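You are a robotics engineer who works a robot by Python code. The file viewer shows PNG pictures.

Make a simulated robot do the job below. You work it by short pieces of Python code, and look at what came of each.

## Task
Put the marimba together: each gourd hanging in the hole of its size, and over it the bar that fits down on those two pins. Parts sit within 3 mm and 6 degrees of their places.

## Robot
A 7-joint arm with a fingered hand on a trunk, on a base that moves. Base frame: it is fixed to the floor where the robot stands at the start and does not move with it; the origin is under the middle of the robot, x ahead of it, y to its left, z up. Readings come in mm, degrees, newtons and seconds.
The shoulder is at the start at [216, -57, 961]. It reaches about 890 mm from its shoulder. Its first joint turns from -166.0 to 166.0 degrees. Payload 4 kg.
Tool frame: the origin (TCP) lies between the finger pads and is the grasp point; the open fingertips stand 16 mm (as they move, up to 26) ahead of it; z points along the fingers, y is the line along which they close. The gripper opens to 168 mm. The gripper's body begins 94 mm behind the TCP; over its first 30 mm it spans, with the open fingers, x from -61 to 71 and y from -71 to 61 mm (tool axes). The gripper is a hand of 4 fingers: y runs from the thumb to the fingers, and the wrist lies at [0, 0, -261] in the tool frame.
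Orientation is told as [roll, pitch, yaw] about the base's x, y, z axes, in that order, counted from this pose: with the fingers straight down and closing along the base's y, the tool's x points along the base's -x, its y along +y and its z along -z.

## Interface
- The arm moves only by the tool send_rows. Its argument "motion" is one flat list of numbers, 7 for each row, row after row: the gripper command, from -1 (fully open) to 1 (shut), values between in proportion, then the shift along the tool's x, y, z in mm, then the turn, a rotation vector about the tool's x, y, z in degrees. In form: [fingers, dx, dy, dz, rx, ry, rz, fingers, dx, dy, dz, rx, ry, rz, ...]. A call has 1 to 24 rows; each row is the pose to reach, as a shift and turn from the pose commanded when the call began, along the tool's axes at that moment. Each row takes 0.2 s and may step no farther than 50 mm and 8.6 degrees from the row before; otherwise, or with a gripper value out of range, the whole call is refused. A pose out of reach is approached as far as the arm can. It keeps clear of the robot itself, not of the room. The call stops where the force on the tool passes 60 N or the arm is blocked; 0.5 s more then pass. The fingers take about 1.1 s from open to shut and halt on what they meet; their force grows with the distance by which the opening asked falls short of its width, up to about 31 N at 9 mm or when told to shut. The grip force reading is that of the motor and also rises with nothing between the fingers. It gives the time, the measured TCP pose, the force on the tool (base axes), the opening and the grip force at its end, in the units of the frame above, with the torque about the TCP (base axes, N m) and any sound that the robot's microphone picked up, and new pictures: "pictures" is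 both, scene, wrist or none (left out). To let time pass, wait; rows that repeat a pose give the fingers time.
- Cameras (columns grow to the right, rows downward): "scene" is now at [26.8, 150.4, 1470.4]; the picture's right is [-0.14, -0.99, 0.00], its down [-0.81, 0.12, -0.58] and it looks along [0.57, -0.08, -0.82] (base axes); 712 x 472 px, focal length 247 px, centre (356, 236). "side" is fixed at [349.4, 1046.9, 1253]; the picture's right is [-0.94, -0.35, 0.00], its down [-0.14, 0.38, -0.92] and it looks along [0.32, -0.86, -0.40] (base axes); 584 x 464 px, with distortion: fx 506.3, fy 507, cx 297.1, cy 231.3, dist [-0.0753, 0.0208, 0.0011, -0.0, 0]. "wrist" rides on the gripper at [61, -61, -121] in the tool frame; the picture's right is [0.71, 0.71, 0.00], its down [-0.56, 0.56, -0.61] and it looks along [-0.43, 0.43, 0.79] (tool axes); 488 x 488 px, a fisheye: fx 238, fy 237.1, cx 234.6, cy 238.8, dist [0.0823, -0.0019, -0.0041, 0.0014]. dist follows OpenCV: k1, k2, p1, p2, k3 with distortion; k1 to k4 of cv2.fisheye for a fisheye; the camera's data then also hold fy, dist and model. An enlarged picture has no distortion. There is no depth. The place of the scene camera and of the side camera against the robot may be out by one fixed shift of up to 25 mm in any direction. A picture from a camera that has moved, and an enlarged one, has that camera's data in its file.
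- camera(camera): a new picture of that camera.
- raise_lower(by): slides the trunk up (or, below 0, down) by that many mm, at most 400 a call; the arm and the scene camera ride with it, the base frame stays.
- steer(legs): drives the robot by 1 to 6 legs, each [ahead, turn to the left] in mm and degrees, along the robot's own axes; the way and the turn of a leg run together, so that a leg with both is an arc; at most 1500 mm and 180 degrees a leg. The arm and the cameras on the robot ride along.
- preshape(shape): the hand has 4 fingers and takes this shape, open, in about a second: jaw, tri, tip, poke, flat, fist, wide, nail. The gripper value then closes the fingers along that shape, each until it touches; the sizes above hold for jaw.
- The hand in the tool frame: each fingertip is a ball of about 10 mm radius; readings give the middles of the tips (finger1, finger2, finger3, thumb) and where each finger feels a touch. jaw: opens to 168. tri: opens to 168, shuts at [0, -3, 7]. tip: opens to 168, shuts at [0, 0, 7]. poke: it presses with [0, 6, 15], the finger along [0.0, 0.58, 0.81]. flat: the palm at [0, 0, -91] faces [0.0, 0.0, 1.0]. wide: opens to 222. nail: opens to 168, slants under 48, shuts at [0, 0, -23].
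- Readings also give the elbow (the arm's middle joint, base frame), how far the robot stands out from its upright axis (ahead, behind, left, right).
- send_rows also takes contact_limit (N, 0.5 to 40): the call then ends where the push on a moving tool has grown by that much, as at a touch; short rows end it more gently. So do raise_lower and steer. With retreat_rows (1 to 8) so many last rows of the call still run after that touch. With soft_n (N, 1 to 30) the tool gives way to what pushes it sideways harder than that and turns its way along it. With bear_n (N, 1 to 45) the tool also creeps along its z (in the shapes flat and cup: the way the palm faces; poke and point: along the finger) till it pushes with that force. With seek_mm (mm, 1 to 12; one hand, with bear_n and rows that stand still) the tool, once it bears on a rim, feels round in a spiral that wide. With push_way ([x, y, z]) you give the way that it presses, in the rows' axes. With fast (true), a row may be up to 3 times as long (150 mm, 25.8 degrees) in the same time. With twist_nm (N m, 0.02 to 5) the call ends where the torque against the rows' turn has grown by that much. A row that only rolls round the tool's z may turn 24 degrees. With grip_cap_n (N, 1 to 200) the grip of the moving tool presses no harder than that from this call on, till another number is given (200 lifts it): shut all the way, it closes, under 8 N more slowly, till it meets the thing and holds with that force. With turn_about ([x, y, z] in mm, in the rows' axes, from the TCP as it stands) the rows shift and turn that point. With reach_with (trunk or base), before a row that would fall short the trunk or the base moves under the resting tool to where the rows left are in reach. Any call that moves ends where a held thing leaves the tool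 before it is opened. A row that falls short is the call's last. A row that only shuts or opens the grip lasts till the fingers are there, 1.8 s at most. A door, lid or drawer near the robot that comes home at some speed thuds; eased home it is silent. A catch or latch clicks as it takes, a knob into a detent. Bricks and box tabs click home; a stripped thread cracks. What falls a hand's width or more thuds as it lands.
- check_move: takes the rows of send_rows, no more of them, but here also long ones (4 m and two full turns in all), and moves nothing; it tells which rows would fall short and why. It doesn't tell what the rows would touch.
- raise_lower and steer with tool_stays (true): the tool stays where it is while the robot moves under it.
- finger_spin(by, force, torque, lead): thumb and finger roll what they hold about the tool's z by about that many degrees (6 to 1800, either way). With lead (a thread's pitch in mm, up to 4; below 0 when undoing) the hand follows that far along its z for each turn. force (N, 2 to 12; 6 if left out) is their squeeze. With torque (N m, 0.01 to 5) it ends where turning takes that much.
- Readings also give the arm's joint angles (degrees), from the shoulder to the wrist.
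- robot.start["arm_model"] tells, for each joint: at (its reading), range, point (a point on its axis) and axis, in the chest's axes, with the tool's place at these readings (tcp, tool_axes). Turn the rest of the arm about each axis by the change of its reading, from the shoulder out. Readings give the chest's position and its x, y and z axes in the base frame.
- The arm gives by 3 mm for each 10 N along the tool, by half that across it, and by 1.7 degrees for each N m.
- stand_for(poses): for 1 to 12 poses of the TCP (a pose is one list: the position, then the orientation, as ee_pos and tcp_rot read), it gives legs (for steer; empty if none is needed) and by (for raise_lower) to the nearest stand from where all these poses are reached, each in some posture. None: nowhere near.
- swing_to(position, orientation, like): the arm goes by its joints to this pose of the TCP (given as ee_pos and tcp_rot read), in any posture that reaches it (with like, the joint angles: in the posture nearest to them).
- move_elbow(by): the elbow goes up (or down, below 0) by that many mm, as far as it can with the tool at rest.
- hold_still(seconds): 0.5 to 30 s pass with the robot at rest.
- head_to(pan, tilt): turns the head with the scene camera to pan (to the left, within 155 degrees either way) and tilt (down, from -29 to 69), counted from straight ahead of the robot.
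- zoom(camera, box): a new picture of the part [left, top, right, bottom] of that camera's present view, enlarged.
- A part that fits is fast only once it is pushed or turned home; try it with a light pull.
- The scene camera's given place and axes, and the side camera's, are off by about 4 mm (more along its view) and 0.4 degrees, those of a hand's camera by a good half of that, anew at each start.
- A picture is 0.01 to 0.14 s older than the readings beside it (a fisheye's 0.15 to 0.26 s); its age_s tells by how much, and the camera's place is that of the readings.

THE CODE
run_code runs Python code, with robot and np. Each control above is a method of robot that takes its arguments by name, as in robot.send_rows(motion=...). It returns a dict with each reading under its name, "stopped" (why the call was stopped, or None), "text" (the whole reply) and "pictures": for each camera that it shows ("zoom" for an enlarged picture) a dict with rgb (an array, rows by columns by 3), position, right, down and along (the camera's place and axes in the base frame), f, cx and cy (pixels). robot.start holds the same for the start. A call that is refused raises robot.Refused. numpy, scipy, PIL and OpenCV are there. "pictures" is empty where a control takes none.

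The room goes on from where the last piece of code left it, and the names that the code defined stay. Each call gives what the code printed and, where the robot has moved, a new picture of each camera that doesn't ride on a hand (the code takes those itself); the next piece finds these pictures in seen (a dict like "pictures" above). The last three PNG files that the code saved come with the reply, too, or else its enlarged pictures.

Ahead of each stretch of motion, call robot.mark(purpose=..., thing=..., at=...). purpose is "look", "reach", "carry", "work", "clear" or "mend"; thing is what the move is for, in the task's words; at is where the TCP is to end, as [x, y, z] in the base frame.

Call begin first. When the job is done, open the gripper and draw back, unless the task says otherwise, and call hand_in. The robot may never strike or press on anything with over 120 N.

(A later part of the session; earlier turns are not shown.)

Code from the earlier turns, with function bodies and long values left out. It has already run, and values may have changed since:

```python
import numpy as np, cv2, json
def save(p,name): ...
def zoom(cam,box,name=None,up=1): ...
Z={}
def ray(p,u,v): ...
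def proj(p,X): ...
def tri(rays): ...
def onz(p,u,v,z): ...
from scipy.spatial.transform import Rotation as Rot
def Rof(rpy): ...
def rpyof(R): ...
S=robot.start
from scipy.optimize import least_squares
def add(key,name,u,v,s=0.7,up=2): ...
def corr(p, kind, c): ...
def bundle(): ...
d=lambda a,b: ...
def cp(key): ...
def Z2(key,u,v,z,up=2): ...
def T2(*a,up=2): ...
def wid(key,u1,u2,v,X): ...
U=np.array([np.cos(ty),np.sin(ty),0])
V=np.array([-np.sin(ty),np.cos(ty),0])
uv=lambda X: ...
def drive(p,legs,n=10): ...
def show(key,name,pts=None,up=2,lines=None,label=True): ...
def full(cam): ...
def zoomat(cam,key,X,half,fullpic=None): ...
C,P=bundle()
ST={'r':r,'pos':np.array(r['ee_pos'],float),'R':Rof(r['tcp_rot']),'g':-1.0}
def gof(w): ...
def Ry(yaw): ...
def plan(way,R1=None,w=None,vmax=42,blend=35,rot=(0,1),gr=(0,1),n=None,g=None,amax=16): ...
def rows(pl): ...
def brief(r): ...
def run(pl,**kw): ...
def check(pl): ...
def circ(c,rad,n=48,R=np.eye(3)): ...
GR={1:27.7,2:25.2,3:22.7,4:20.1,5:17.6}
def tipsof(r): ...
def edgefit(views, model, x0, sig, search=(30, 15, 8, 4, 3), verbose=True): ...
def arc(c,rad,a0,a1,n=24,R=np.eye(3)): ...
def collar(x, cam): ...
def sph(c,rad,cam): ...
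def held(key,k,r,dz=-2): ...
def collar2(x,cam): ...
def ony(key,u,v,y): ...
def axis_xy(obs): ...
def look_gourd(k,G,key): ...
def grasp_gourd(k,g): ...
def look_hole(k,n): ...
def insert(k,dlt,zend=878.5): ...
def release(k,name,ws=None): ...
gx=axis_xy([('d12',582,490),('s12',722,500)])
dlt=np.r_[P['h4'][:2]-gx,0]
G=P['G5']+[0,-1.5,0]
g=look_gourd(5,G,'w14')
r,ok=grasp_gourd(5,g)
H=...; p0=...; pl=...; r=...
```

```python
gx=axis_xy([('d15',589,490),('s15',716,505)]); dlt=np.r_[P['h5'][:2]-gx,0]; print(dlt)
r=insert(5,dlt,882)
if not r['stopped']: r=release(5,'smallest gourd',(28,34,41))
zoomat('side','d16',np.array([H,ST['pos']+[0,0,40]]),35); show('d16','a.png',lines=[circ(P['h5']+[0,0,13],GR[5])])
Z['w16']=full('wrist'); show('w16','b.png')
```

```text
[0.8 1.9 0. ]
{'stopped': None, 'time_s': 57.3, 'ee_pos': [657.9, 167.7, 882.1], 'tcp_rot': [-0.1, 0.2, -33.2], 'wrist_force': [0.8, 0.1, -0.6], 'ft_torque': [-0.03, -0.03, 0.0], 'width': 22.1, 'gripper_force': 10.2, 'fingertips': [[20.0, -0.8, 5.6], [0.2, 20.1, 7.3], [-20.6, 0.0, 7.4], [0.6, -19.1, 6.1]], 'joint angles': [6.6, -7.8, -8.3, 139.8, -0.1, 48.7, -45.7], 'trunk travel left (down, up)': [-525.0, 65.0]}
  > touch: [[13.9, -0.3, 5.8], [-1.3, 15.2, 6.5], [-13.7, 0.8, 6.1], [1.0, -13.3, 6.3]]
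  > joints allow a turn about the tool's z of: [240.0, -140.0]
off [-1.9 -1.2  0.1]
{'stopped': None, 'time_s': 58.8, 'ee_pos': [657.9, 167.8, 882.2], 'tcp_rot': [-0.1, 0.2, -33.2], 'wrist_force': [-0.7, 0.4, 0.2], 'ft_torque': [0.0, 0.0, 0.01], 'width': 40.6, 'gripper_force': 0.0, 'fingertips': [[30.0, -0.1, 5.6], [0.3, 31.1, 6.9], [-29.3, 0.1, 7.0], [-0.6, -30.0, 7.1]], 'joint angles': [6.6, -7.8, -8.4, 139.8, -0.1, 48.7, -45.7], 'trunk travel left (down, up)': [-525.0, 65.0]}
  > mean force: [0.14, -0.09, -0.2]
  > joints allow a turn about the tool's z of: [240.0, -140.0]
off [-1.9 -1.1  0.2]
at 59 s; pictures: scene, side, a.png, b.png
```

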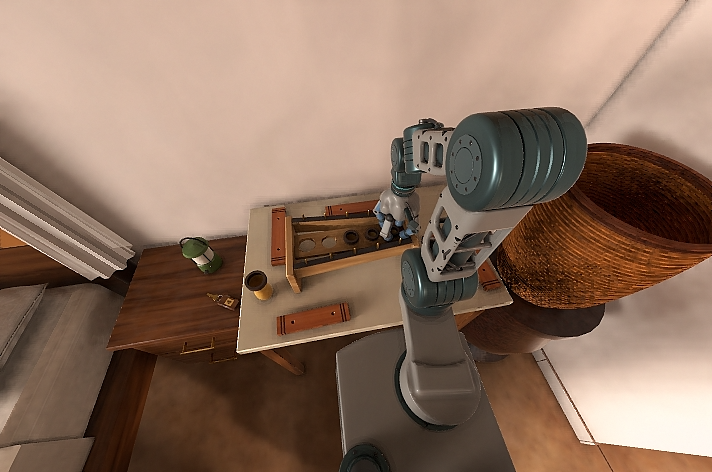

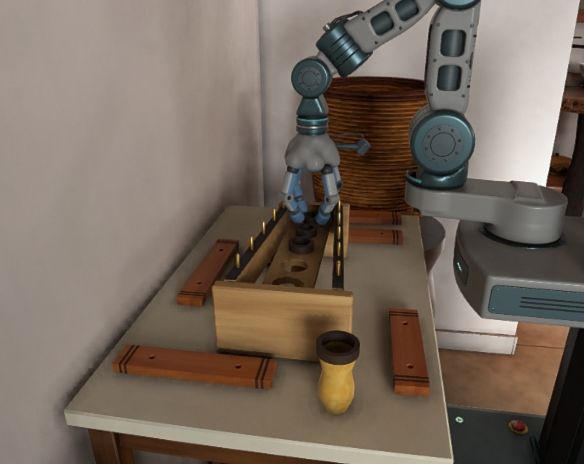

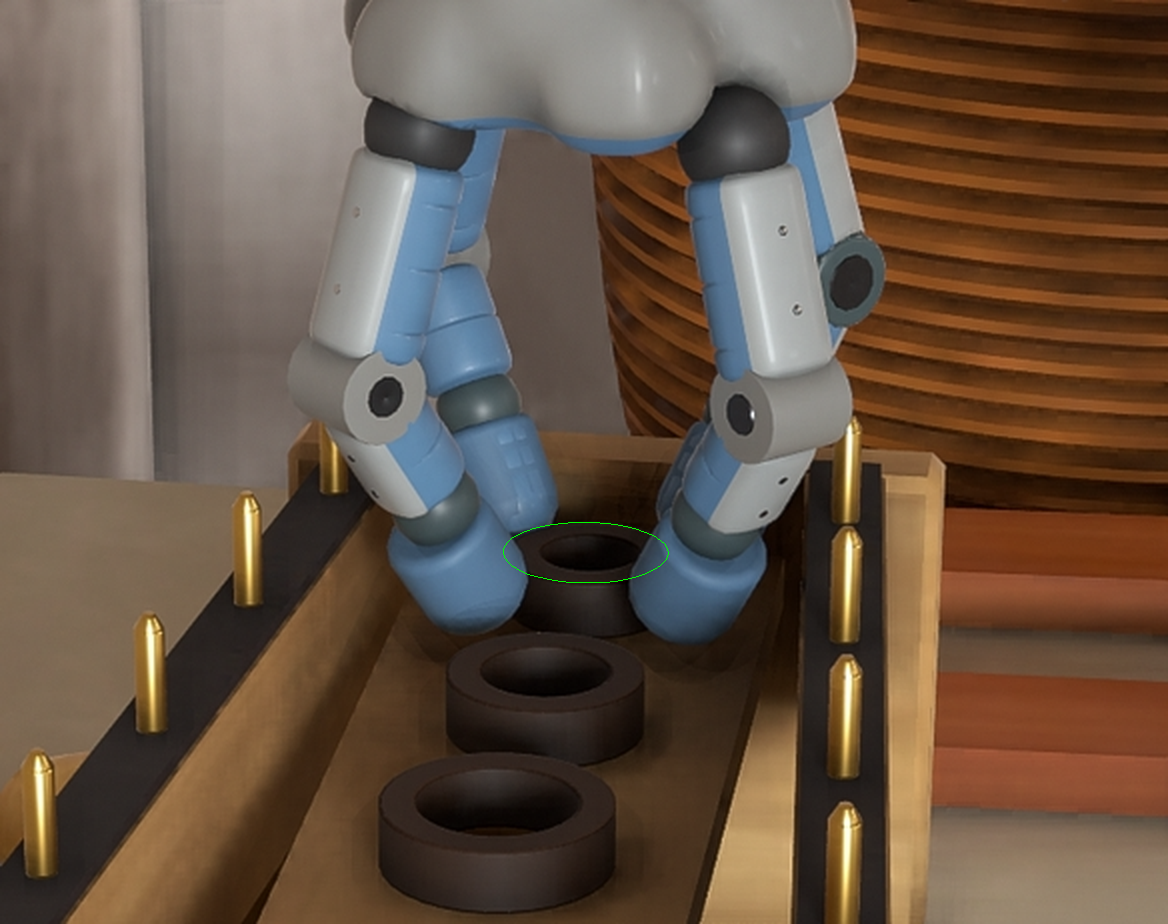

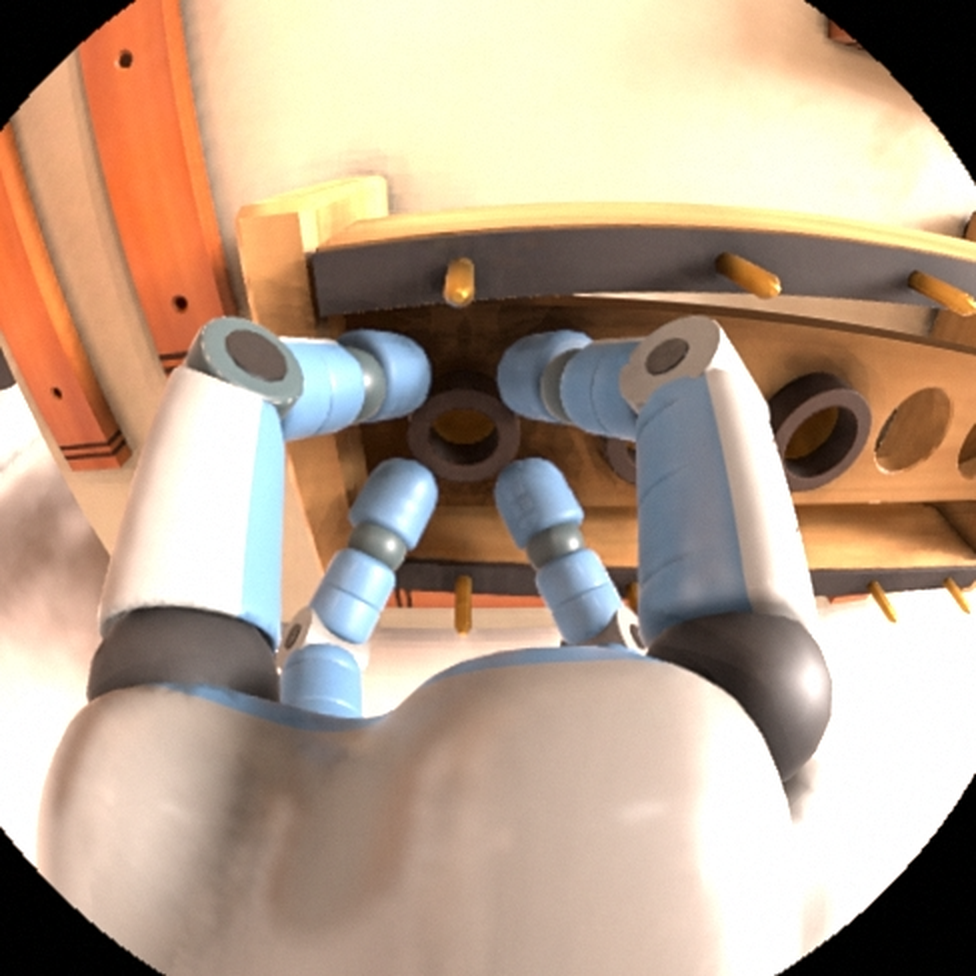

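```python
UVZ=np.stack([U,V,[0,0,1.]],1)   # table coords -> base
def finger_sph(e,r):
    e=np.array(e,float); B=np.array([45.5,-92.]); T=np.array([r+2.,7.]); L1,L2=53.8,58.1
    dv=T-B; D=min(np.linalg.norm(dv),L1+L2-.01); a=(L1**2-L2**2+D*D)/(2*D); h=np.sqrt(max(L1*L1-a*a,0)); un=dv/np.linalg.norm(dv)
    K=B+a*un+h*np.array([un[1],-un[0]]); dd=(K-T)/L2
    pts=[(T,10),(T+7*dd,11.5),(T+14*dd,12.5),(T+25*dd,9.5),(T+35*dd,11),(T+46*dd,11),(K,15),(K*.67+B*.33,13),(K*.33+B*.67,13),(B,12)]
    return [(np.r_[e*p[0],p[1]],s) for p,s in pts]
FE=[(1,0),(0,1),(-1,0),(0,-1)]
BODY=[(np.array([40*np.cos(t),40*np.sin(t),-110.]),21) for t in np.radians(np.arange(0,360,30))]+[(np.array([0,0,-135.]),42),(np.array([0,0,-180.]),31),(np.array([0,0,-215.]),40),(np.array([0,0,-261.]),60),(np.array([66,-66,-128.]),22),(np.array([48,-48,-130.]),10)]
def hand_sph(rs):
    L=sum([finger_sph(e,r) for e,r in zip(FE,rs)],[])+BODY
    return np.array([p for p,_ in L]),np.array([s for _,s in L])
def sdbox(X,c,h,yaw=0):
    q=(X-c)@Rot.from_euler('z',yaw,degrees=True).as_matrix(); d=np.abs(q)-h
    return np.linalg.norm(np.maximum(d,0),axis=1)+np.minimum(d.max(1),0)
pins=[uv(P[f'p{s}{i}']) for s in 'fn' for i in range(1,6)]
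def railbox(s):
    a,b=uv(P[f'p{s}5']),uv(P[f'p{s}1']); c=(a+b)/2; c[2]=853.5
    return c,np.array([8.5,170,28.5]),np.degrees(np.arctan2(-(b-a)[0],(b-a)[1]))
hc=uv(P['h3'])
def env(X,barC=True):
    d={'table':X[:,2]-757.7,'wall':978-X[:,0],'endR':sdbox(X,[hc[0]+1.5,-9.5,818],np.array([75,11,60]),.5),'endL':sdbox(X,[hc[0]-1.5,348,818],np.array([102,11,60]),.5),
       'railf':sdbox(X,*railbox('f')),'railn':sdbox(X,*railbox('n')),'shelf':sdbox(X,[hc[0],hc[1],852],np.array([38,170,5.5]),.5),
       'pins':np.min([sdbox(X,[p[0],p[1],894],np.array([3.2,3.2,12])) for p in pins],0)}
    if barC: d['barC']=sdbox(X,[874.5,104,766],np.array([24,130,8]),.7)
    return d
PROF=np.array([(0,0),(0,14.7),(19,21.3),(32,21.9),(45,19.8),(56,17.6),(69,20.8),(82,21.9),(82,25.2),(95,25.2),(95,0)])
def sdg(X,b,a):
    q=X-b; s=q@a; rr=np.linalg.norm(q-np.outer(s,a),axis=1); p=np.stack([s,rr],1); best=np.full(len(X),1e9)
    for A,B in zip(PROF[:-1],PROF[1:]):
        t=np.clip((p-A)@(B-A)/((B-A)@(B-A)),0,1); best=np.minimum(best,np.linalg.norm(p-A-np.outer(t,B-A),axis=1))
    ins=(s>0)&(s<95)&(rr<np.interp(s,PROF[1:-1,0]+np.arange(9)*1e-6,PROF[1:-1,1]))
    return np.where(ins,-best,best)
gb=np.array([814.5,-6.0,778.0]); ga=np.array([-.70,.715,.06]); ga/=np.linalg.norm(ga)
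def close_on(c,R,b,a,r0):
    out=[]
    for e in FE:
        rs=np.arange(r0,9,-.5); e3=R@np.r_[e,0]
        X=c+np.outer(rs+2,e3)+7*R[:,2]; dd=sdg(X,b,a)-9.5; j=np.argmax(dd<0) if (dd<0).any() else -1
        x=X[j]; n=np.array([(sdg((x+.1*k)[None],b,a)-sdg((x-.1*k)[None],b,a))[0]/.2 for k in np.eye(3)])
        out.append((rs[j],np.degrees(np.arccos(np.clip(n@e3,-1,1))),n,(x-b)@a))
    return out
def Rhand(lean_az,tilt,roll):
    # table coords; hand leans toward azimuth lean_az by tilt; roll = yaw of tool x before leaning
    axs=np.array([-np.sin(np.radians(lean_az)),np.cos(np.radians(lean_az)),0])
    return Rot.from_rotvec(axs*np.radians(tilt)).as_matrix()@Rof([0,0,roll])
def clear(c,R,rs,barC=True):
    Pp,s=hand_sph(rs); X=c+Pp@R.T; return {k:round(float((v-s).min()),1) for k,v in env(X,barC).items()},X,s
rng=np.random.default_rng(0); res=[]
import time; t0=time.time()
from scipy.optimize import differential_evolution
def ev(x,verbose=False):
    az,tilt,roll,s,lat,hz,r0=x; R=Rhand(az,tilt,roll); lt=np.array([.715,.70,0])
    c=gb+ga*s+lt*lat+[0,0,hz]-7*R[:,2]
    cl,X,sr=clear(c,R,[r0]*4); cg=(sdg(X,gb,ga)-sr).min()
    co=close_on(c,R,gb,ga,r0); ang=np.array([o[1] for o in co]); rs=np.array([o[0] for o in co])
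    m=min(min(v for k,v in cl.items() if k!='table')-2,cl['table']+2,cg+1)
    pair=min(max(ang[0],ang[2]),max(ang[1],ang[3]))
    cost=-min(m,5)*8+pair+.25*ang.max()+1.0*(abs(rs[0]-rs[2])+abs(rs[1]-rs[3]))
    if verbose: print(np.round(x,1),cl,'gourd',round(cg,1),'\n ',[(o[0],round(o[1]),np.round(o[2],2).tolist(),round(o[3])) for o in co],'tcp',c)
    return cost
for rr in ((-70,-20),(-20,25)):
    so=differential_evolution(ev,[(-100,60),(0,55),rr,(10,55),(-8,8),(-5,20),(34,55)],maxiter=35,popsize=10,seed=1,polish=False); print(so.fun); ev(so.x,True)
print(time.time()-t0)
```

```text
4.717444675449727
[-51.5  35.8 -50.5  14.4  -1.1  14.6  35.5] {'table': 3.8, 'wall': 16.8, 'endR': 7.0, 'endL': 299.5, 'railf': 27.5, 'railn': 129.8, 'shelf': 54.7, 'pins': 34.2, 'barC': 9.0} gourd 5.0 
  [(np.float64(27.008149665737264), 48, [-0.05, 0.09, 0.99], 40), (np.float64(24.008149665737264), 33, [0.83, 0.31, 0.47], 13), (np.float64(27.008149665737264), 33, [0.7, -0.71, -0.06], -9), (np.float64(24.008149665737264), 32, [-0.5, -0.74, 0.45], 18)] tcp [806.1   0.3 799.1]
31.36216396259391
[ -0.7  23.  -19.3  18.2   5.5  19.7  34.3] {'table': 17.7, 'wall': 7.8, 'endR': 15.7, 'endL': 257.3, 'railf': 7.2, 'railn': 118.1, 'shelf': 34.6, 'pins': 15.2, 'barC': 6.5} gourd 3.5 
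  [(np.float64(26.784177628254895), 59, [-0.21, -0.06, 0.98], 44), (np.float64(22.284177628254895), 49, [0.67, 0.55, 0.51], 30), (np.float64(29.284177628254895), 36, [0.94, -0.24, 0.23], -8), (np.float64(21.284177628254895), 44, [-0.1, -0.63, 0.77], 9)] tcp [808.4  10.8 805.2]
93.98274850845337
at 59 s; pictures: none, as the robot has not moved
```

```python
for x in ([-45,32,-46,24,0,9,42],[-40,32,-46,24,0,9,42],[-35,32,-46,24,0,9,43],[-40,35,-46,22,0,10,41],[-38,30,-46,22,0,8,41],[-45,38,-46,24,0,13,43]):
    ev(np.array(x,float),True)
```

```text
[-45.  32. -46.  24.   0.   9.  42.] {'table': -2.6, 'wall': 19.8, 'endR': -0.7, 'endL': 287.7, 'railf': 14.9, 'railn': 123.1, 'shelf': 42.9, 'pins': 22.5, 'barC': 5.0} gourd 0.3 
  [(np.float64(38.5), 75, [0.22, -0.2, 0.95], 60), (np.float64(27.5), 17, [0.73, 0.63, 0.28], 24), (np.float64(36.5), 29, [0.7, -0.71, -0.06], -9), (np.float64(27.5), 17, [-0.64, -0.71, 0.3], 25)] tcp [800.4   8.5 794.4]
[-40.  32. -46.  24.   0.   9.  42.] {'table': -2.5, 'wall': 11.5, 'endR': -0.0, 'endL': 285.2, 'railf': 15.7, 'railn': 123.5, 'shelf': 45.0, 'pins': 24.7, 'barC': 4.6} gourd 0.2 
  [(np.float64(39.0), 75, [0.23, -0.19, 0.95], 61), (np.float64(28.0), 17, [0.74, 0.64, 0.23], 25), (np.float64(36.5), 28, [0.7, -0.71, -0.06], -9), (np.float64(27.0), 17, [-0.62, -0.7, 0.34], 24)] tcp [800.6   8.7 794.4]
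[-35.  32. -46.  24.   0.   9.  43.] {'table': -2.7, 'wall': 3.9, 'endR': 0.2, 'endL': 282.3, 'railf': 15.7, 'railn': 123.6, 'shelf': 46.2, 'pins': 26.3, 'barC': 4.3} gourd 0.2 
  [(np.float64(40.0), 76, [0.24, -0.18, 0.95], 62), (np.float64(28.5), 17, [0.74, 0.65, 0.19], 25), (np.float64(36.5), 28, [0.7, -0.71, -0.06], -9), (np.float64(26.5), 17, [-0.61, -0.69, 0.38], 24)] tcp [800.8   9.  794.4]
[-40.  35. -46.  22.   0.  10.  41.] {'table': -2.9, 'wall': 1.1, 'endR': 2.6, 'endL': 289.7, 'railf': 19.3, 'railn': 126.1, 'shelf': 48.5, 'pins': 28.8, 'barC': 3.6} gourd 3.6 
  [(np.float64(32.5), 47, [-0.07, 0.12, 0.99], 52), (np.float64(27.5), 19, [0.73, 0.63, 0.26], 23), (np.float64(35.5), 31, [0.7, -0.71, -0.06], -9), (np.float64(26.5), 19, [-0.61, -0.7, 0.38], 22)] tcp [802.2   7.1 795.1]
[-38.  30. -46.  22.   0.   8.  41.] {'table': -1.7, 'wall': 13.3, 'endR': 2.1, 'endL': 284.1, 'railf': 17.0, 'railn': 125.6, 'shelf': 44.7, 'pins': 25.9, 'barC': 4.8} gourd -2.1 
  [(np.float64(41.0), 78, [0.23, -0.19, 0.95], 61), (np.float64(28.5), 15, [0.74, 0.65, 0.19], 23), (np.float64(33.5), 26, [0.7, -0.71, -0.06], -9), (np.float64(27.0), 15, [-0.63, -0.71, 0.32], 22)] tcp [801.9   7.5 793.4]
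[-45.  38. -46.  24.   0.  13.  43.] {'table': -3.0, 'wall': 3.6, 'endR': -0.8, 'endL': 289.4, 'railf': 17.5, 'railn': 123.0, 'shelf': 45.2, 'pins': 27.1, 'barC': 3.4} gourd 2.3 
  [(np.float64(26.0), 44, [-0.09, 0.1, 0.99], 48), (np.float64(26.0), 25, [0.7, 0.59, 0.41], 25), (np.float64(39.5), 35, [0.7, -0.71, -0.06], -9), (np.float64(26.0), 25, [-0.59, -0.68, 0.42], 25)] tcp [800.8   8.1 798. ]
at 59 s; pictures: none, as the robot has not moved
```

```python
def pathclear(pl,gourd=None,barC=True,sub=3):
    prev=(ST['pos'],ST['R'],ST['g']); worst={}
    for i,(p,R,g) in enumerate(pl):
        for t in np.arange(1,sub+1)/sub:
            pp=prev[0]*(1-t)+p*t; RR=prev[1]@Rot.from_rotvec(Rot.from_matrix(prev[1].T@R).as_rotvec()*t).as_matrix(); gg=prev[2]*(1-t)+g*t
            rr=max((1-gg)*42+10,RMIN[0])
            cl,X,s=clear(UVZ.T@pp,UVZ.T@RR,[rr]*4,barC)
            if gourd is not None: cl['gourd']=round(float((sdg(X,*gourd)-s).min()),1)
            for k,v in cl.items():
                if k not in worst or v<worst[k][0]: worst[k]=(v,i)
        prev=(p,R,g)
    print({k:v for k,v in worst.items() if v[0]<40})
RMIN=[10]
xg=np.array([-47,33,-46,20,0,10.5,39.5]); ev(xg,True)
Rt=Rhand(*xg[:3]); cg_=gb+ga*xg[3]+[0,0,xg[5]]-7*Rt[:,2]
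Rg=UVZ@Rt; pg=UVZ@cg_
pre=pg+UVZ@np.array([9,-9,48])
p0=ST['pos']
pl=plan([np.r_[p0[:2],965],np.r_[pre[:2],950],pre],Rg,w=60,blend=[35,50],rot=(.2,.8),gr=(.3,.8),vmax=35,amax=13)
pathclear(pl,(gb,ga)); check(pl); print(rpyof(Rg))
sv=dict(ST); ST.update(pos=pre,R=Rg,g=gof(60)); pathclear(plan([pg],vmax=10,amax=6),(gb,ga)); ST.update(sv)
```

```text
[-47.   33.  -46.   20.    0.   10.5  39.5] {'table': -0.6, 'wall': 17.9, 'endR': 3.7, 'endL': 292.9, 'railf': 19.0, 'railn': 127.3, 'shelf': 46.2, 'pins': 25.8, 'barC': 5.0} gourd 2.8 
  [(np.float64(33.5), 49, [-0.09, 0.1, 0.99], 52), (np.float64(26.5), 20, [0.71, 0.61, 0.35], 20), (np.float64(32.5), 30, [0.7, -0.71, -0.06], -9), (np.float64(27.0), 20, [-0.63, -0.71, 0.33], 21)] tcp [803.1   5.5 795.6]
{'wall': (8.9, 9), 'endR': (-0.3, 0), 'railf': (6.3, 0), 'railn': (5.1, 0), 'shelf': (9.9, 0), 'pins': (14.9, 0), 'barC': (34.6, 11), 'gourd': (25.0, 11)}
12 rows would fall short: row 7, 8, 9, 10, 11, 12 (row 7: the arm can't take that pose from this posture; short by 15.0 mm and 2.0 degrees; another posture of the arm reaches the last pose; with reach_with the robot looks for a place from which the rows are in reach)
fingertips at the last pose, as now bent (base frame): [[773.0, 171.0, 855.0], [811.0, 182.0, 838.0], [814.0, 143.0, 821.0], [777.0, 133.0, 837.0]]
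[  0.6  33.  -34.6]
{'table': (-0.9, 6), 'wall': (9.1, 0), 'endR': (3.5, 6), 'railf': (18.9, 6), 'pins': (25.5, 5), 'barC': (4.9, 6), 'gourd': (2.9, 6)}
at 59 s; pictures: scene, side
```

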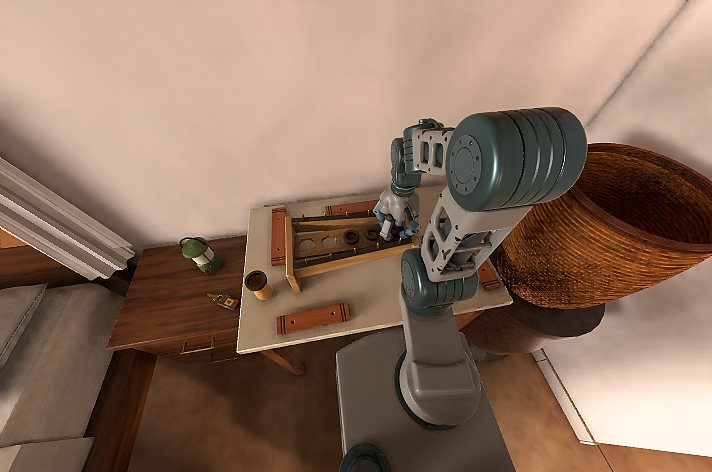

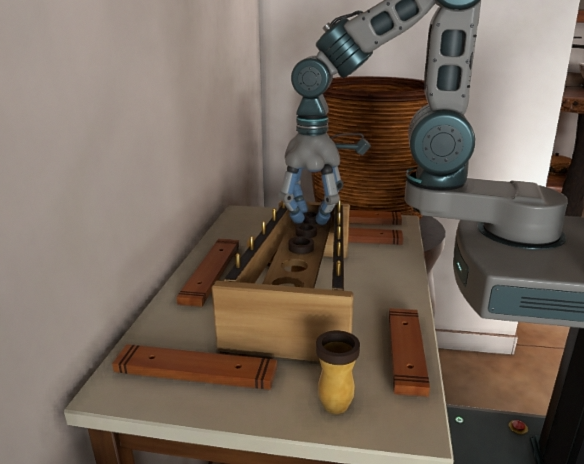

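```python
AM=S['arm_model']; q0=np.array(AM['at']); LIM=np.array(AM['range'])
def fk(q,r=None):
    r=r or ST['r']; Rc=np.array(r['chest axes']).T; pc=np.array(r['chest position'])
    Rr=np.eye(3); t=np.zeros(3); pts=[]
    for i in range(7):
        a=np.array(AM['axis'][i]); p=np.array(AM['point'][i]); pts.append(Rr@p+t)
        Ri=Rot.from_rotvec(a/np.linalg.norm(a)*np.radians(q[i]-q0[i])).as_matrix()
        t=t+Rr@(p-Ri@p); Rr=Rr@Ri
    return Rc@(Rr@np.array(AM['tcp'])+t)+pc, Rc@Rr@np.array(AM['tool_axes']).T, np.array(pts)@Rc.T+pc
def ik(p,R,q):
    q=np.array(q,float)
    def res(x):
        a,B,_=fk(x); return np.r_[a-p,np.degrees(Rot.from_matrix(R.T@B).as_rotvec())*3,(x-q)*.02]
    s=least_squares(res,np.clip(q,LIM[:,0]+.1,LIM[:,1]-.1),bounds=(LIM[:,0],LIM[:,1])); return s.x,np.linalg.norm(s.fun[:6])
def ikpath(pl,every=1):
    q=ST['r']['joint angles']
    for i,(p,R,g) in enumerate(pl):
        q,e=ik(p,R,q)
        if i%every==0 or i==len(pl)-1: print(i,uv(p),np.round(q).astype(int).tolist(),round(e,1))
    return q
print(fk(ST['r']['joint angles'])[0],ST['r']['ee_pos'])
q=ikpath(pl+[(pg,Rg,0)])
```

```text
[659.  168.9 882.5] [657.9, 167.8, 882.2]
0 [680.1  37.1 889.3] [7, -8, -9, 139, 0, 50, -46] 0.0
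1 [680.1  37.1 908.6] [7, -8, -12, 137, 0, 55, -46] 0.0
2 [680.9  36.8 940. ] [7, -7, -13, 132, -3, 63, -45] 0.0
3 [701.4  30.5 961.2] [9, -3, -7, 121, -11, 70, -42] 0.0
4 [732.4  21.  959.1] [10, 1, 4, 110, -22, 73, -37] 0.0
5 [763.3  11.5 955.5] [9, 9, 18, 95, -41, 78, -24] 0.0
6 [792.7   2.5 945.7] [14, 7, 37, 72, -80, 81, 13] 7.5
7 [809.9  -2.8 919.5] [15, 6, 44, 68, -80, 78, 12] 17.2
8 [812.1  -3.5 887.1] [16, 6, 51, 65, -81, 77, 11] 18.9
9 [812.1  -3.5 862.9] [16, 6, 55, 63, -79, 77, 9] 17.8
10 [812.1  -3.5 848.4] [15, 7, 57, 62, -77, 77, 7] 14.8
11 [812.1  -3.5 843.6] [15, 7, 58, 62, -76, 77, 6] 13.9
12 [803.1   5.5 795.6] [13, 8, 65, 59, -72, 76, 1] 1.5
at 59 s; pictures: none, as the robot has not moved
```

```python
import copy
def with_trunk(dz):
    rr=dict(ST['r']); rr['chest position']=list(np.array(ST['r']['chest position'])+[0,0,dz]); return rr
rsave=ST['r']
for dz in (0,60):
  for az,tilt in ((-47,33),(-38,33),(-30,32),(-25,30)):
    x=np.array([az,tilt,-46,20,0,10.5,39.5]); Rt=Rhand(*x[:3]); c=gb+ga*x[3]+[0,0,x[5]]-7*Rt[:,2]
    if dz==0: ev(x,True)
    ST['r']=with_trunk(dz)
    for up in (0,40,80):
        q,e=ik(UVZ@(c+[0,-.15*up,up]),UVZ@Rt,[10,5,50,70,-50,75,-10]); print('   ',dz,az,up,np.round(q).astype(int).tolist(),round(e,1),uv(fk(q)[2][5]))
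    ST['r']=rsave
```

```text
[-47.   33.  -46.   20.    0.   10.5  39.5] {'table': -0.6, 'wall': 17.9, 'endR': 3.7, 'endL': 292.9, 'railf': 19.0, 'railn': 127.3, 'shelf': 46.2, 'pins': 25.8, 'barC': 5.0} gourd 2.8 
  [(np.float64(33.5), 49, [-0.09, 0.1, 0.99], 52), (np.float64(26.5), 20, [0.71, 0.61, 0.35], 20), (np.float64(32.5), 30, [0.7, -0.71, -0.06], -9), (np.float64(27.0), 20, [-0.63, -0.71, 0.33], 21)] tcp [803.1   5.5 795.6]
    0 -47 0 [13, 8, 65, 60, -71, 76, 0] 1.5 [ 897.7  -97.6 1015.1]
    0 -47 40 [15, 7, 59, 63, -76, 77, 6] 8.4 [ 887.  -100.5 1058.1]
    0 -47 80 [17, 6, 53, 65, -82, 77, 11] 17.4 [ 872.9 -102.9 1100.5]
[-38.   33.  -46.   20.    0.   10.5  39.5] {'table': -0.4, 'wall': 2.4, 'endR': 4.9, 'endL': 288.5, 'railf': 20.7, 'railn': 128.2, 'shelf': 50.1, 'pins': 29.5, 'barC': 4.6} gourd 2.6 
  [(np.float64(34.0), 49, [-0.07, 0.12, 0.99], 52), (np.float64(27.5), 20, [0.73, 0.63, 0.27], 21), (np.float64(32.5), 29, [0.7, -0.71, -0.06], -9), (np.float64(26.0), 20, [-0.6, -0.69, 0.41], 20)] tcp [803.5   5.9 795.6]
    0 -38 0 [9, 11, 63, 61, -64, 80, -4] 5.8 [ 906.9  -78.4 1017.5]
    0 -38 40 [10, 10, 56, 65, -67, 81, -1] 13.0 [ 896.1  -80.6 1060.6]
    0 -38 80 [12, 9, 50, 69, -71, 81, 3] 22.4 [ 882.2  -81.9 1103.1]
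[-30.   32.  -46.   20.    0.   10.5  39.5] {'table': 0.9, 'wall': -5.5, 'endR': 5.9, 'endL': 283.2, 'railf': 21.0, 'railn': 128.8, 'shelf': 51.2, 'pins': 31.4, 'barC': 4.8} gourd 1.2 
  [(np.float64(35.5), 51, [-0.05, 0.14, 0.99], 54), (np.float64(28.5), 20, [0.74, 0.64, 0.19], 21), (np.float64(31.5), 27, [0.7, -0.71, -0.06], -9), (np.float64(25.5), 20, [-0.58, -0.67, 0.47], 20)] tcp [803.7   6.4 795.6]
    0 -30 0 [5, 14, 62, 62, -54, 84, -11] 4.5 [ 917.1  -59.9 1019.3]
    0 -30 40 [5, 14, 55, 67, -56, 85, -10] 11.7 [ 907.   -61.  1062.4]
    0 -30 80 [4, 15, 47, 71, -56, 86, -10] 21.1 [ 894.8  -59.9 1105.2]
[-25.   30.  -46.   20.    0.   10.5  39.5] {'table': 2.6, 'wall': -4.0, 'endR': 6.0, 'endL': 279.0, 'railf': 20.2, 'railn': 128.7, 'shelf': 50.0, 'pins': 31.0, 'barC': 5.8} gourd -0.8 
  [(np.float64(39.5), 79, [0.26, -0.16, 0.95], 58), (np.float64(29.0), 20, [0.74, 0.65, 0.15], 21), (np.float64(31.0), 25, [0.7, -0.71, -0.06], -9), (np.float64(25.0), 20, [-0.56, -0.66, 0.5], 20)] tcp [803.7   6.8 795.8]
    0 -25 0 [11, 2, 60, 64, -47, 83, -14] 0.0 [ 921.9  -48.3 1021.6]
    0 -25 40 [1, 17, 54, 66, -48, 87, -16] 5.6 [ 914.4  -50.  1064.2]
    0 -25 80 [-2, 20, 47, 70, -43, 89, -21] 14.5 [ 904.5  -47.3 1106.9]
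    60 -47 0 [14, 5, 68, 66, -48, 71, -22] 0.0 [ 900.   -98.4 1014.3]
    60 -47 40 [13, 9, 66, 61, -63, 76, -8] 0.1 [ 899.9 -104.3 1054.3]
    60 -47 80 [14, 8, 62, 61, -73, 77, 1] 5.8 [ 891.2 -107.4 1097.2]
    60 -38 0 [10, 8, 72, 58, -52, 78, -15] 0.0 [ 915.4  -81.5 1014.3]
    60 -38 40 [9, 11, 67, 59, -61, 80, -8] 3.7 [ 910.1  -85.4 1056.5]
    60 -38 80 [10, 11, 60, 63, -64, 81, -4] 9.9 [ 901.   -87.9 1099.5]
    60 -30 0 [13, 2, 70, 59, -43, 79, -19] 0.0 [ 923.4  -62.7 1016.8]
    60 -30 40 [5, 14, 66, 59, -52, 83, -14] 2.0 [ 920.6  -67.4 1058. ]
    60 -30 80 [5, 14, 58, 64, -54, 84, -12] 8.2 [ 912.   -69.1 1101.1]
    60 -25 0 [18, -9, 67, 64, -32, 77, -25] 0.0 [ 921.9  -48.3 1021.6]
    60 -25 40 [17, -5, 62, 64, -41, 81, -18] 0.0 [ 921.9  -54.3 1061.6]
    60 -25 80 [2, 17, 58, 64, -47, 87, -18] 2.0 [ 919.2  -58.8 1102.6]
at 59 s; pictures: none, as the robot has not moved
```

```python
robot.mark(purpose='mend',thing='fallen second-largest gourd',at=pg.tolist())
r=robot.raise_lower(by=60); ST['r']=r; ST['pos']=ST['pos']+[0,0,60]; brief(r)
p0=ST['pos']
pre=pg+UVZ@np.array([5,-7,42])
pl=plan([np.r_[pre[:2],945],pre],Rg,w=60,blend=[60],rot=(.15,.95),gr=(.2,.8),vmax=30,amax=12)
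pathclear(pl,(gb,ga)); check(pl); q=ikpath(pl+[(pg,Rg,0)])
```

```text
{'stopped': None, 'time_s': 60.1, 'ee_pos': [659.1, 167.7, 942.0], 'tcp_rot': [-0.1, 0.2, -33.2], 'wrist_force': [-0.2, 0.5, 0.6], 'ft_torque': [0.0, 0.0, 0.0], 'width': 40.6, 'gripper_force': 0.0, 'fingertips': [[30.0, -0.1, 5.6], [0.3, 31.1, 6.9], [-29.3, 0.1, 7.0], [-0.6, -30.0, 7.1]], 'joint angles': [5.6, -6.2, -8.4, 140.0, -0.1, 48.6, -46.3], 'trunk travel left (down, up)': [-585.0, 5.0]}
{'wall': (12.9, 9), 'endR': (10.6, 9), 'railf': (22.7, 7), 'pins': (21.1, 2), 'barC': (30.6, 9), 'gourd': (18.0, 9)}
10 rows every row is in reach
fingertips at the last pose, as now bent (base frame): [[769.0, 172.0, 849.0], [806.0, 183.0, 832.0], [810.0, 144.0, 815.0], [772.0, 133.0, 831.0]]
0 [687.   35.  942.2] [6, -6, -7, 139, 0, 48, -47] 0.0
1 [705.3  29.5 942.6] [7, -5, -2, 134, -1, 50, -47] 0.0
2 [734.   20.8 943.3] [9, -4, 6, 124, -5, 54, -48] 0.0
3 [762.6  12.2 943.2] [10, -1, 15, 113, -11, 59, -46] 0.0
4 [789.7   4.  934.4] [10, 2, 25, 101, -18, 65, -43] 0.0
5 [805.8  -0.8 910.4] [10, 4, 36, 91, -26, 68, -38] 0.0
6 [808.1  -1.5 880.7] [10, 7, 45, 84, -33, 69, -34] 0.0
7 [808.1  -1.5 856.7] [10, 9, 53, 76, -41, 72, -28] 0.0
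8 [808.1  -1.5 842.4] [10, 11, 62, 66, -56, 75, -16] 0.1
9 [808.1  -1.5 837.6] [13, 9, 68, 58, -68, 76, -4] 1.3
10 [803.1   5.5 795.6] [24, -7, 69, 63, -51, 70, -16] 0.0
at 60 s; pictures: scene, side
```

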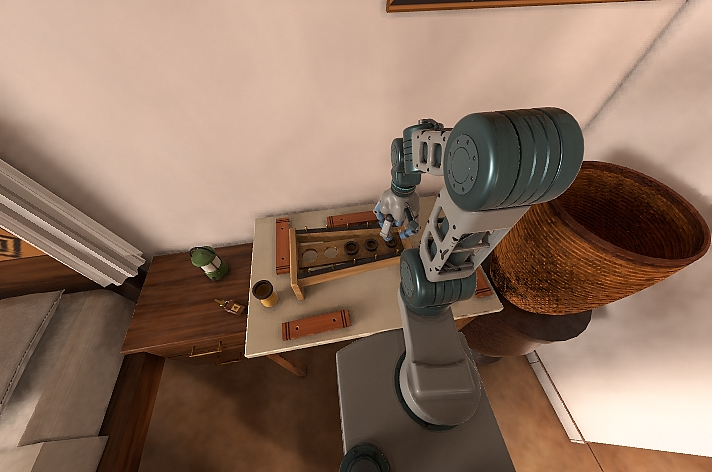

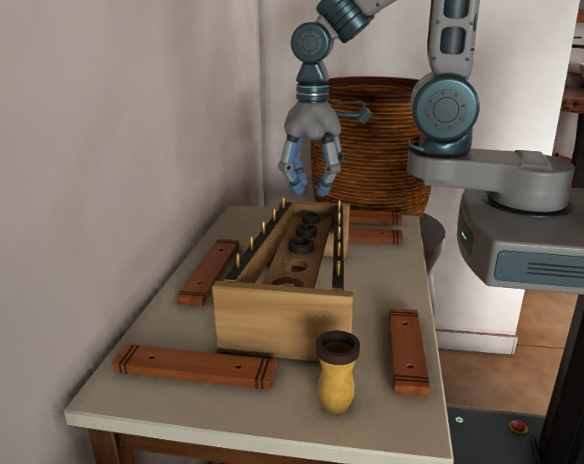

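```python
r=run(pl)
def gourd_lines(b,a,cam,prof=PROF[1:-1]):
    c=b+a*45; vd=c-cam['position']; l=np.cross(a,vd); l/=np.linalg.norm(l)
    return [np.array([b+a*s+sg*l*rr for s,rr in prof]) for sg in (1,-1)]
gbB,gaB=UVZ@gb,UVZ@ga
Z['w17f']=full('wrist'); show('w17f','c.png',lines=gourd_lines(gbB,gaB,cp('w17f')))
zoomat('wrist','w17',np.array([gbB,gbB+95*gaB]),40); show('w17','a.png',lines=gourd_lines(gbB,gaB,cp('w17')))
zoomat('side','d17',np.array([gbB,ST['pos']-300*Rg[:,2]]),35); show('d17','b.png',{f't{i}':t for i,t in enumerate(tipsof(r))})
```

```text
{'stopped': None, 'time_s': 64.1, 'ee_pos': [789.7, 156.0, 837.2], 'tcp_rot': [0.8, 32.7, -34.6], 'wrist_force': [-0.6, -0.1, -0.6], 'ft_torque': [-0.02, 0.01, 0.01], 'width': 58.4, 'gripper_force': 0.1, 'fingertips': [[38.7, -0.2, 7.1], [-0.3, 38.8, 6.9], [-39.4, -0.7, 7.1], [-0.2, -38.6, 7.5]], 'joint angles': [11.2, 11.6, 69.5, 55.1, -71.9, 77.2, -0.1], 'trunk travel left (down, up)': [-585.0, 5.0]}
  > joints allow a turn about the tool's z of: [0.0, 0.0]
off [-3.2  0.  -0.4]
at 64 s; pictures: scene, side, c.png, a.png, b.png
```

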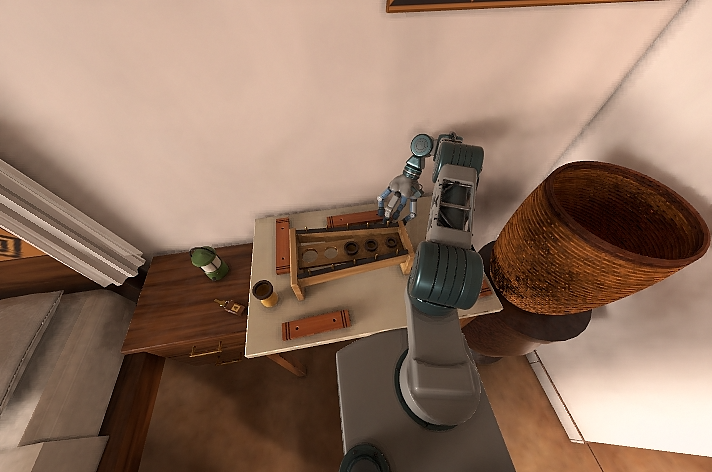

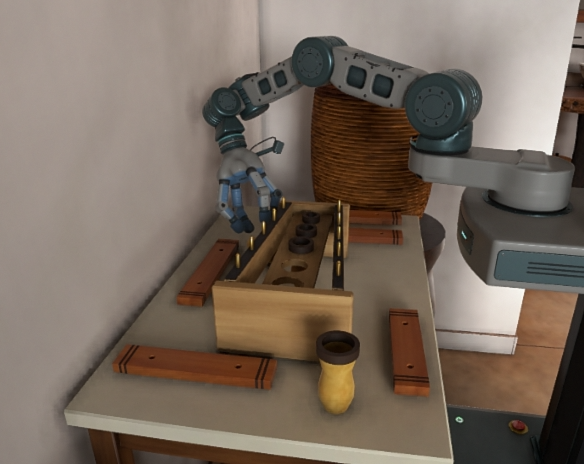

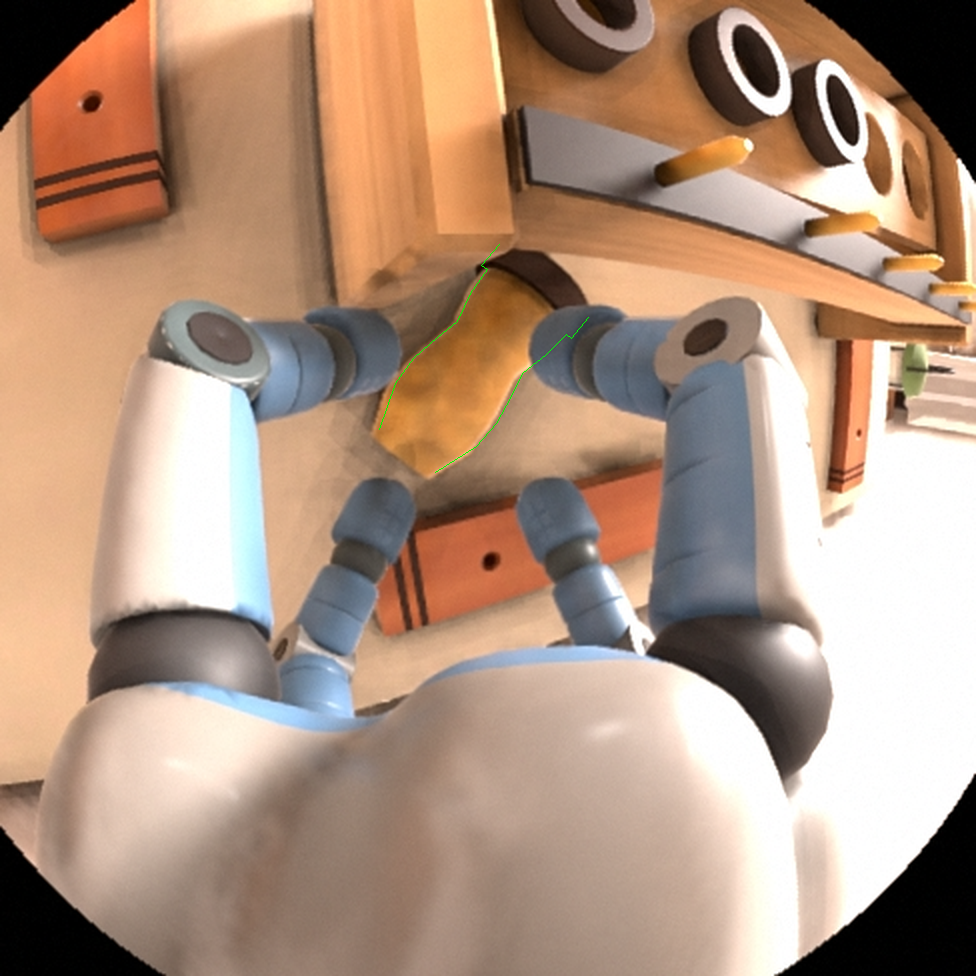

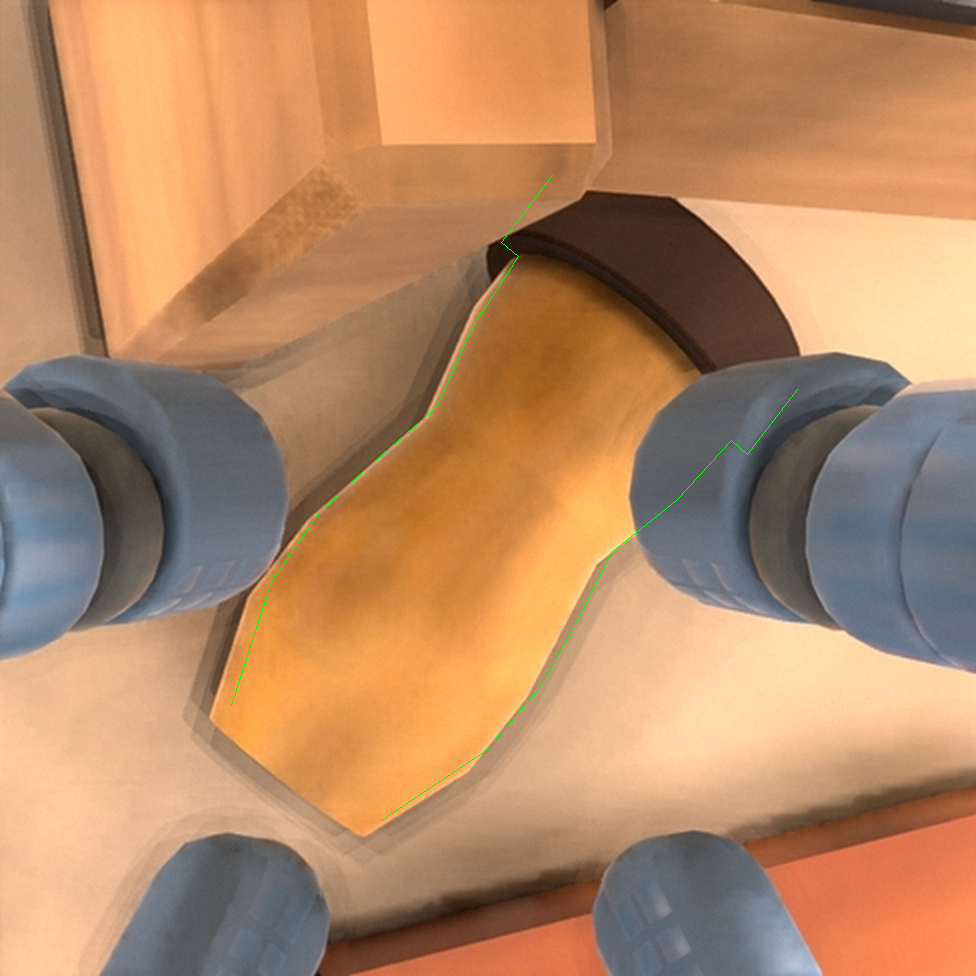

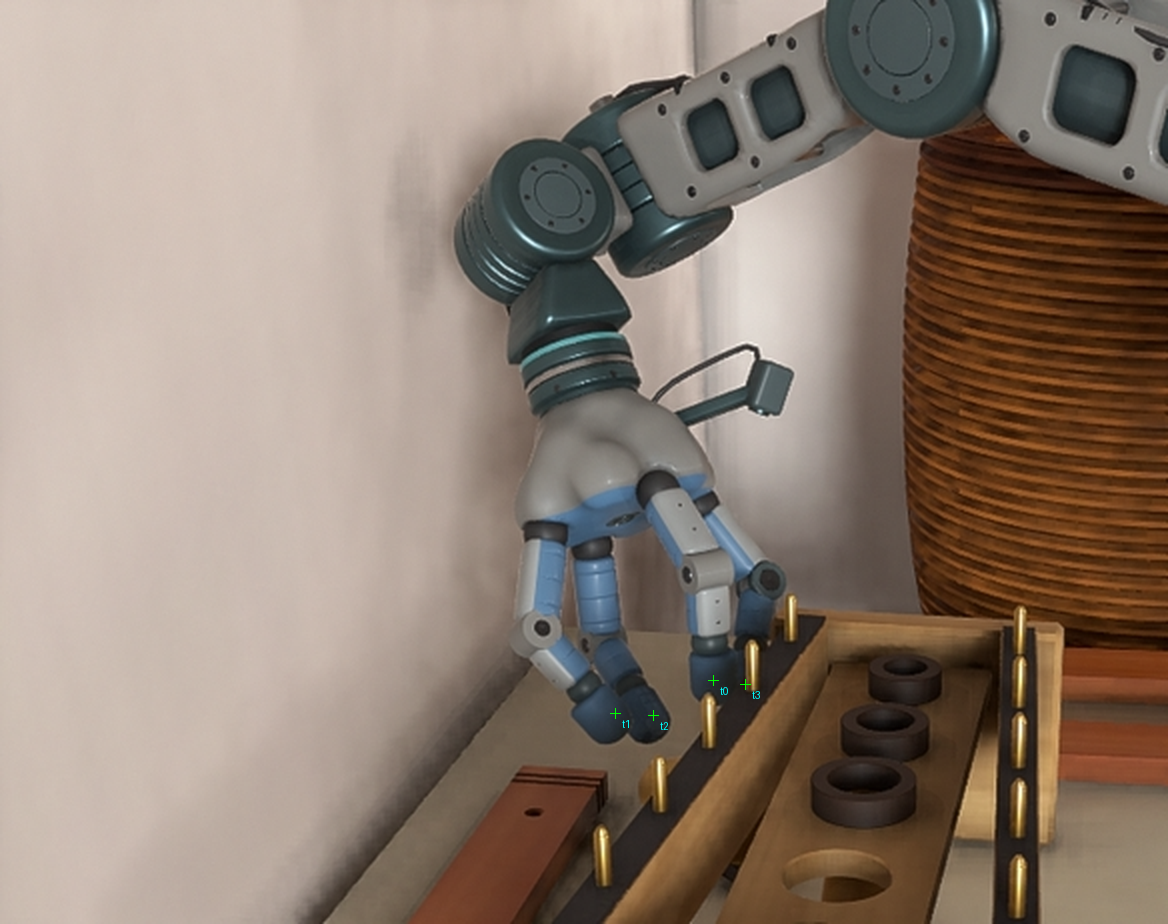

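```python
print([uv(Z2('w17',u,v,z)) for u,v,z in [(380,144,878),(595,143,878),(362,205,875),(582,198,875),(245,366,760),(105,356,758)]])
print(uv(Z2('w17',210,720,778)),uv(Z2('w17',362,837,778)))
tg=pg+UVZ@np.array([1.5,-.5,1.0])
pl=plan([tg],vmax=8,amax=5); pathclear(pl,(gb,ga)); check(pl)
r=run(pl,contact_limit=4)
zoomat('wrist','w18',np.array([gbB,gbB+95*gaB]),45); show('w18','a.png',lines=gourd_lines(gbB,gaB,cp('w18')))
```

```text
[array([750.8, -20.7, 878. ]), array([750.7,  -4.3, 878. ]), array([753.9, -21.4, 875. ]), array([753.7,  -4. , 875. ]), array([754.1,  -2.8, 760. ]), array([751.2, -23.7, 758. ])]
[805.3 -20.  778. ] [828.2   1.5 778. ]
{'table': (0.1, 6), 'wall': (13.0, 0), 'endR': (5.1, 6), 'railf': (20.4, 6), 'pins': (26.5, 4), 'barC': (4.3, 6), 'gourd': (4.3, 6)}
7 rows every row is in reach
fingertips at the last pose, as now bent (base frame): [[758.0, 182.0, 812.0], [807.0, 196.0, 791.0], [811.0, 145.0, 769.0], [762.0, 132.0, 790.0]]
{'stopped': None, 'time_s': 66.5, 'ee_pos': [786.6, 161.0, 797.6], 'tcp_rot': [0.5, 32.8, -34.5], 'wrist_force': [1.4, -0.8, 1.3], 'ft_torque': [0.01, 0.02, -0.03], 'width': 58.9, 'gripper_force': 0.0, 'fingertips': [[38.7, -0.2, 7.1], [-0.3, 38.8, 6.9], [-38.5, -0.2, 7.1], [-0.2, -38.6, 7.5]], 'joint angles': [24.6, -8.3, 70.5, 59.8, -55.5, 71.4, -11.8], 'trunk travel left (down, up)': [-585.0, 5.0]}
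  > touch: [-, -, [-40.5, -4.1, 17.6], -]
  > joints allow a turn about the tool's z of: [190.0, -180.0]
off [-1.6 -0.7  1. ]
at 66 s; pictures: scene, side, a.png
```

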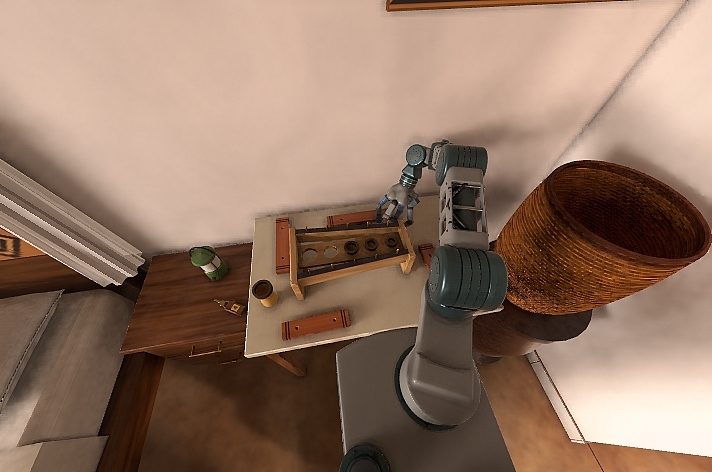

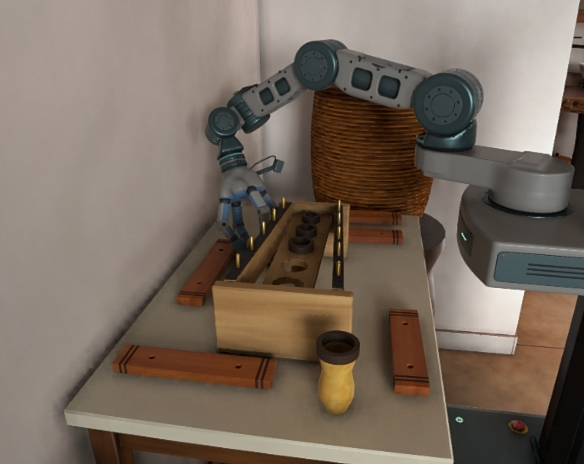

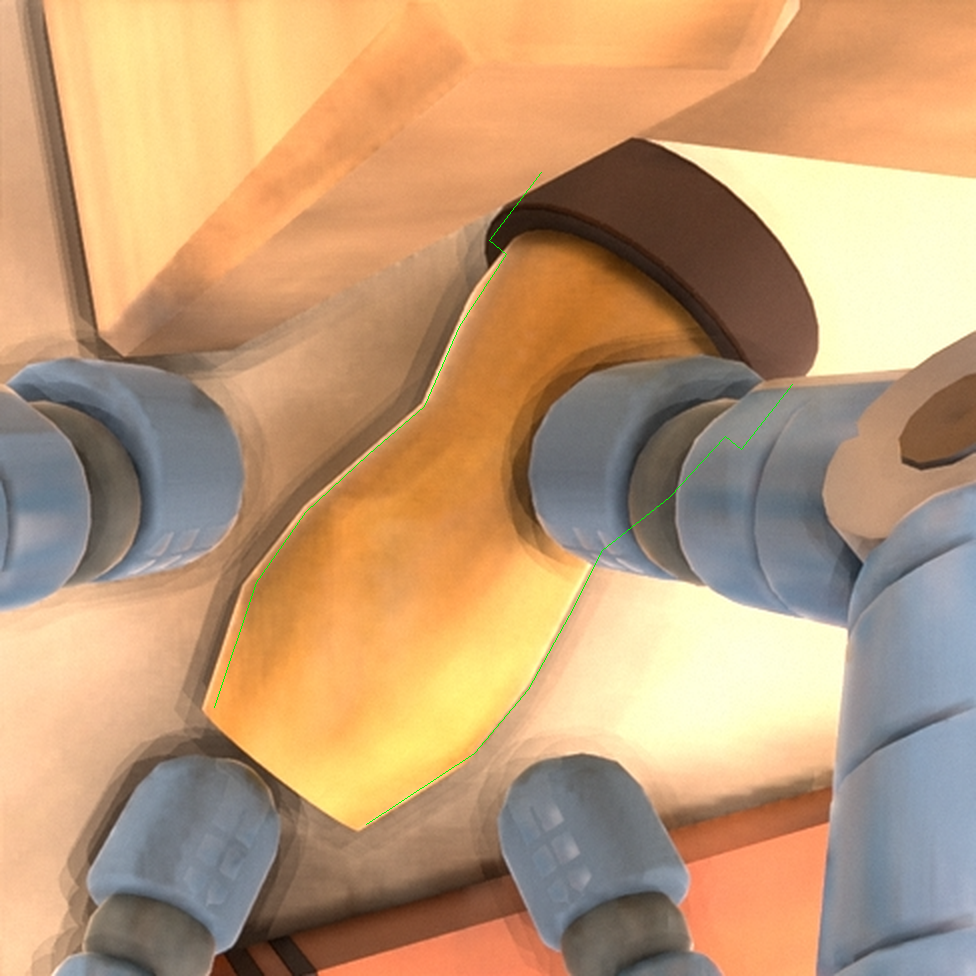

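```python
r=run([(ST['pos'].copy(),ST['R'],1.0)],grip_cap_n=10)
zoomat('wrist','w19',np.array([gbB,gbB+95*gaB]),45); show('w19','a.png',lines=gourd_lines(gbB,gaB,cp('w19')))
```

```text
{'stopped': None, 'time_s': 68.0, 'ee_pos': [786.5, 160.8, 797.8], 'tcp_rot': [0.4, 33.0, -34.6], 'wrist_force': [-0.7, 0.0, 2.0], 'ft_torque': [0.05, 0.04, 0.04], 'width': 36.3, 'gripper_force': 5.2, 'fingertips': [[29.2, 0.2, 6.2], [0.2, 27.9, 6.1], [-30.0, 0.4, 6.5], [-0.2, -24.5, 6.0]], 'joint angles': [24.4, -7.9, 70.6, 59.7, -55.8, 71.5, -11.6], 'trunk travel left (down, up)': [-585.0, 5.0]}
  > mean force: [0.17, -0.25, 0.84]
  > touch: [[29.2, -2.6, 15.4], [-1.2, 20.6, 8.1], [-24.0, 0.2, 10.0], [-1.3, -17.5, 9.5]]
  > joints allow a turn about the tool's z of: [190.0, -180.0]
off [-1.7 -0.9  1.2]
at 68 s; pictures: scene, side, a.png
```

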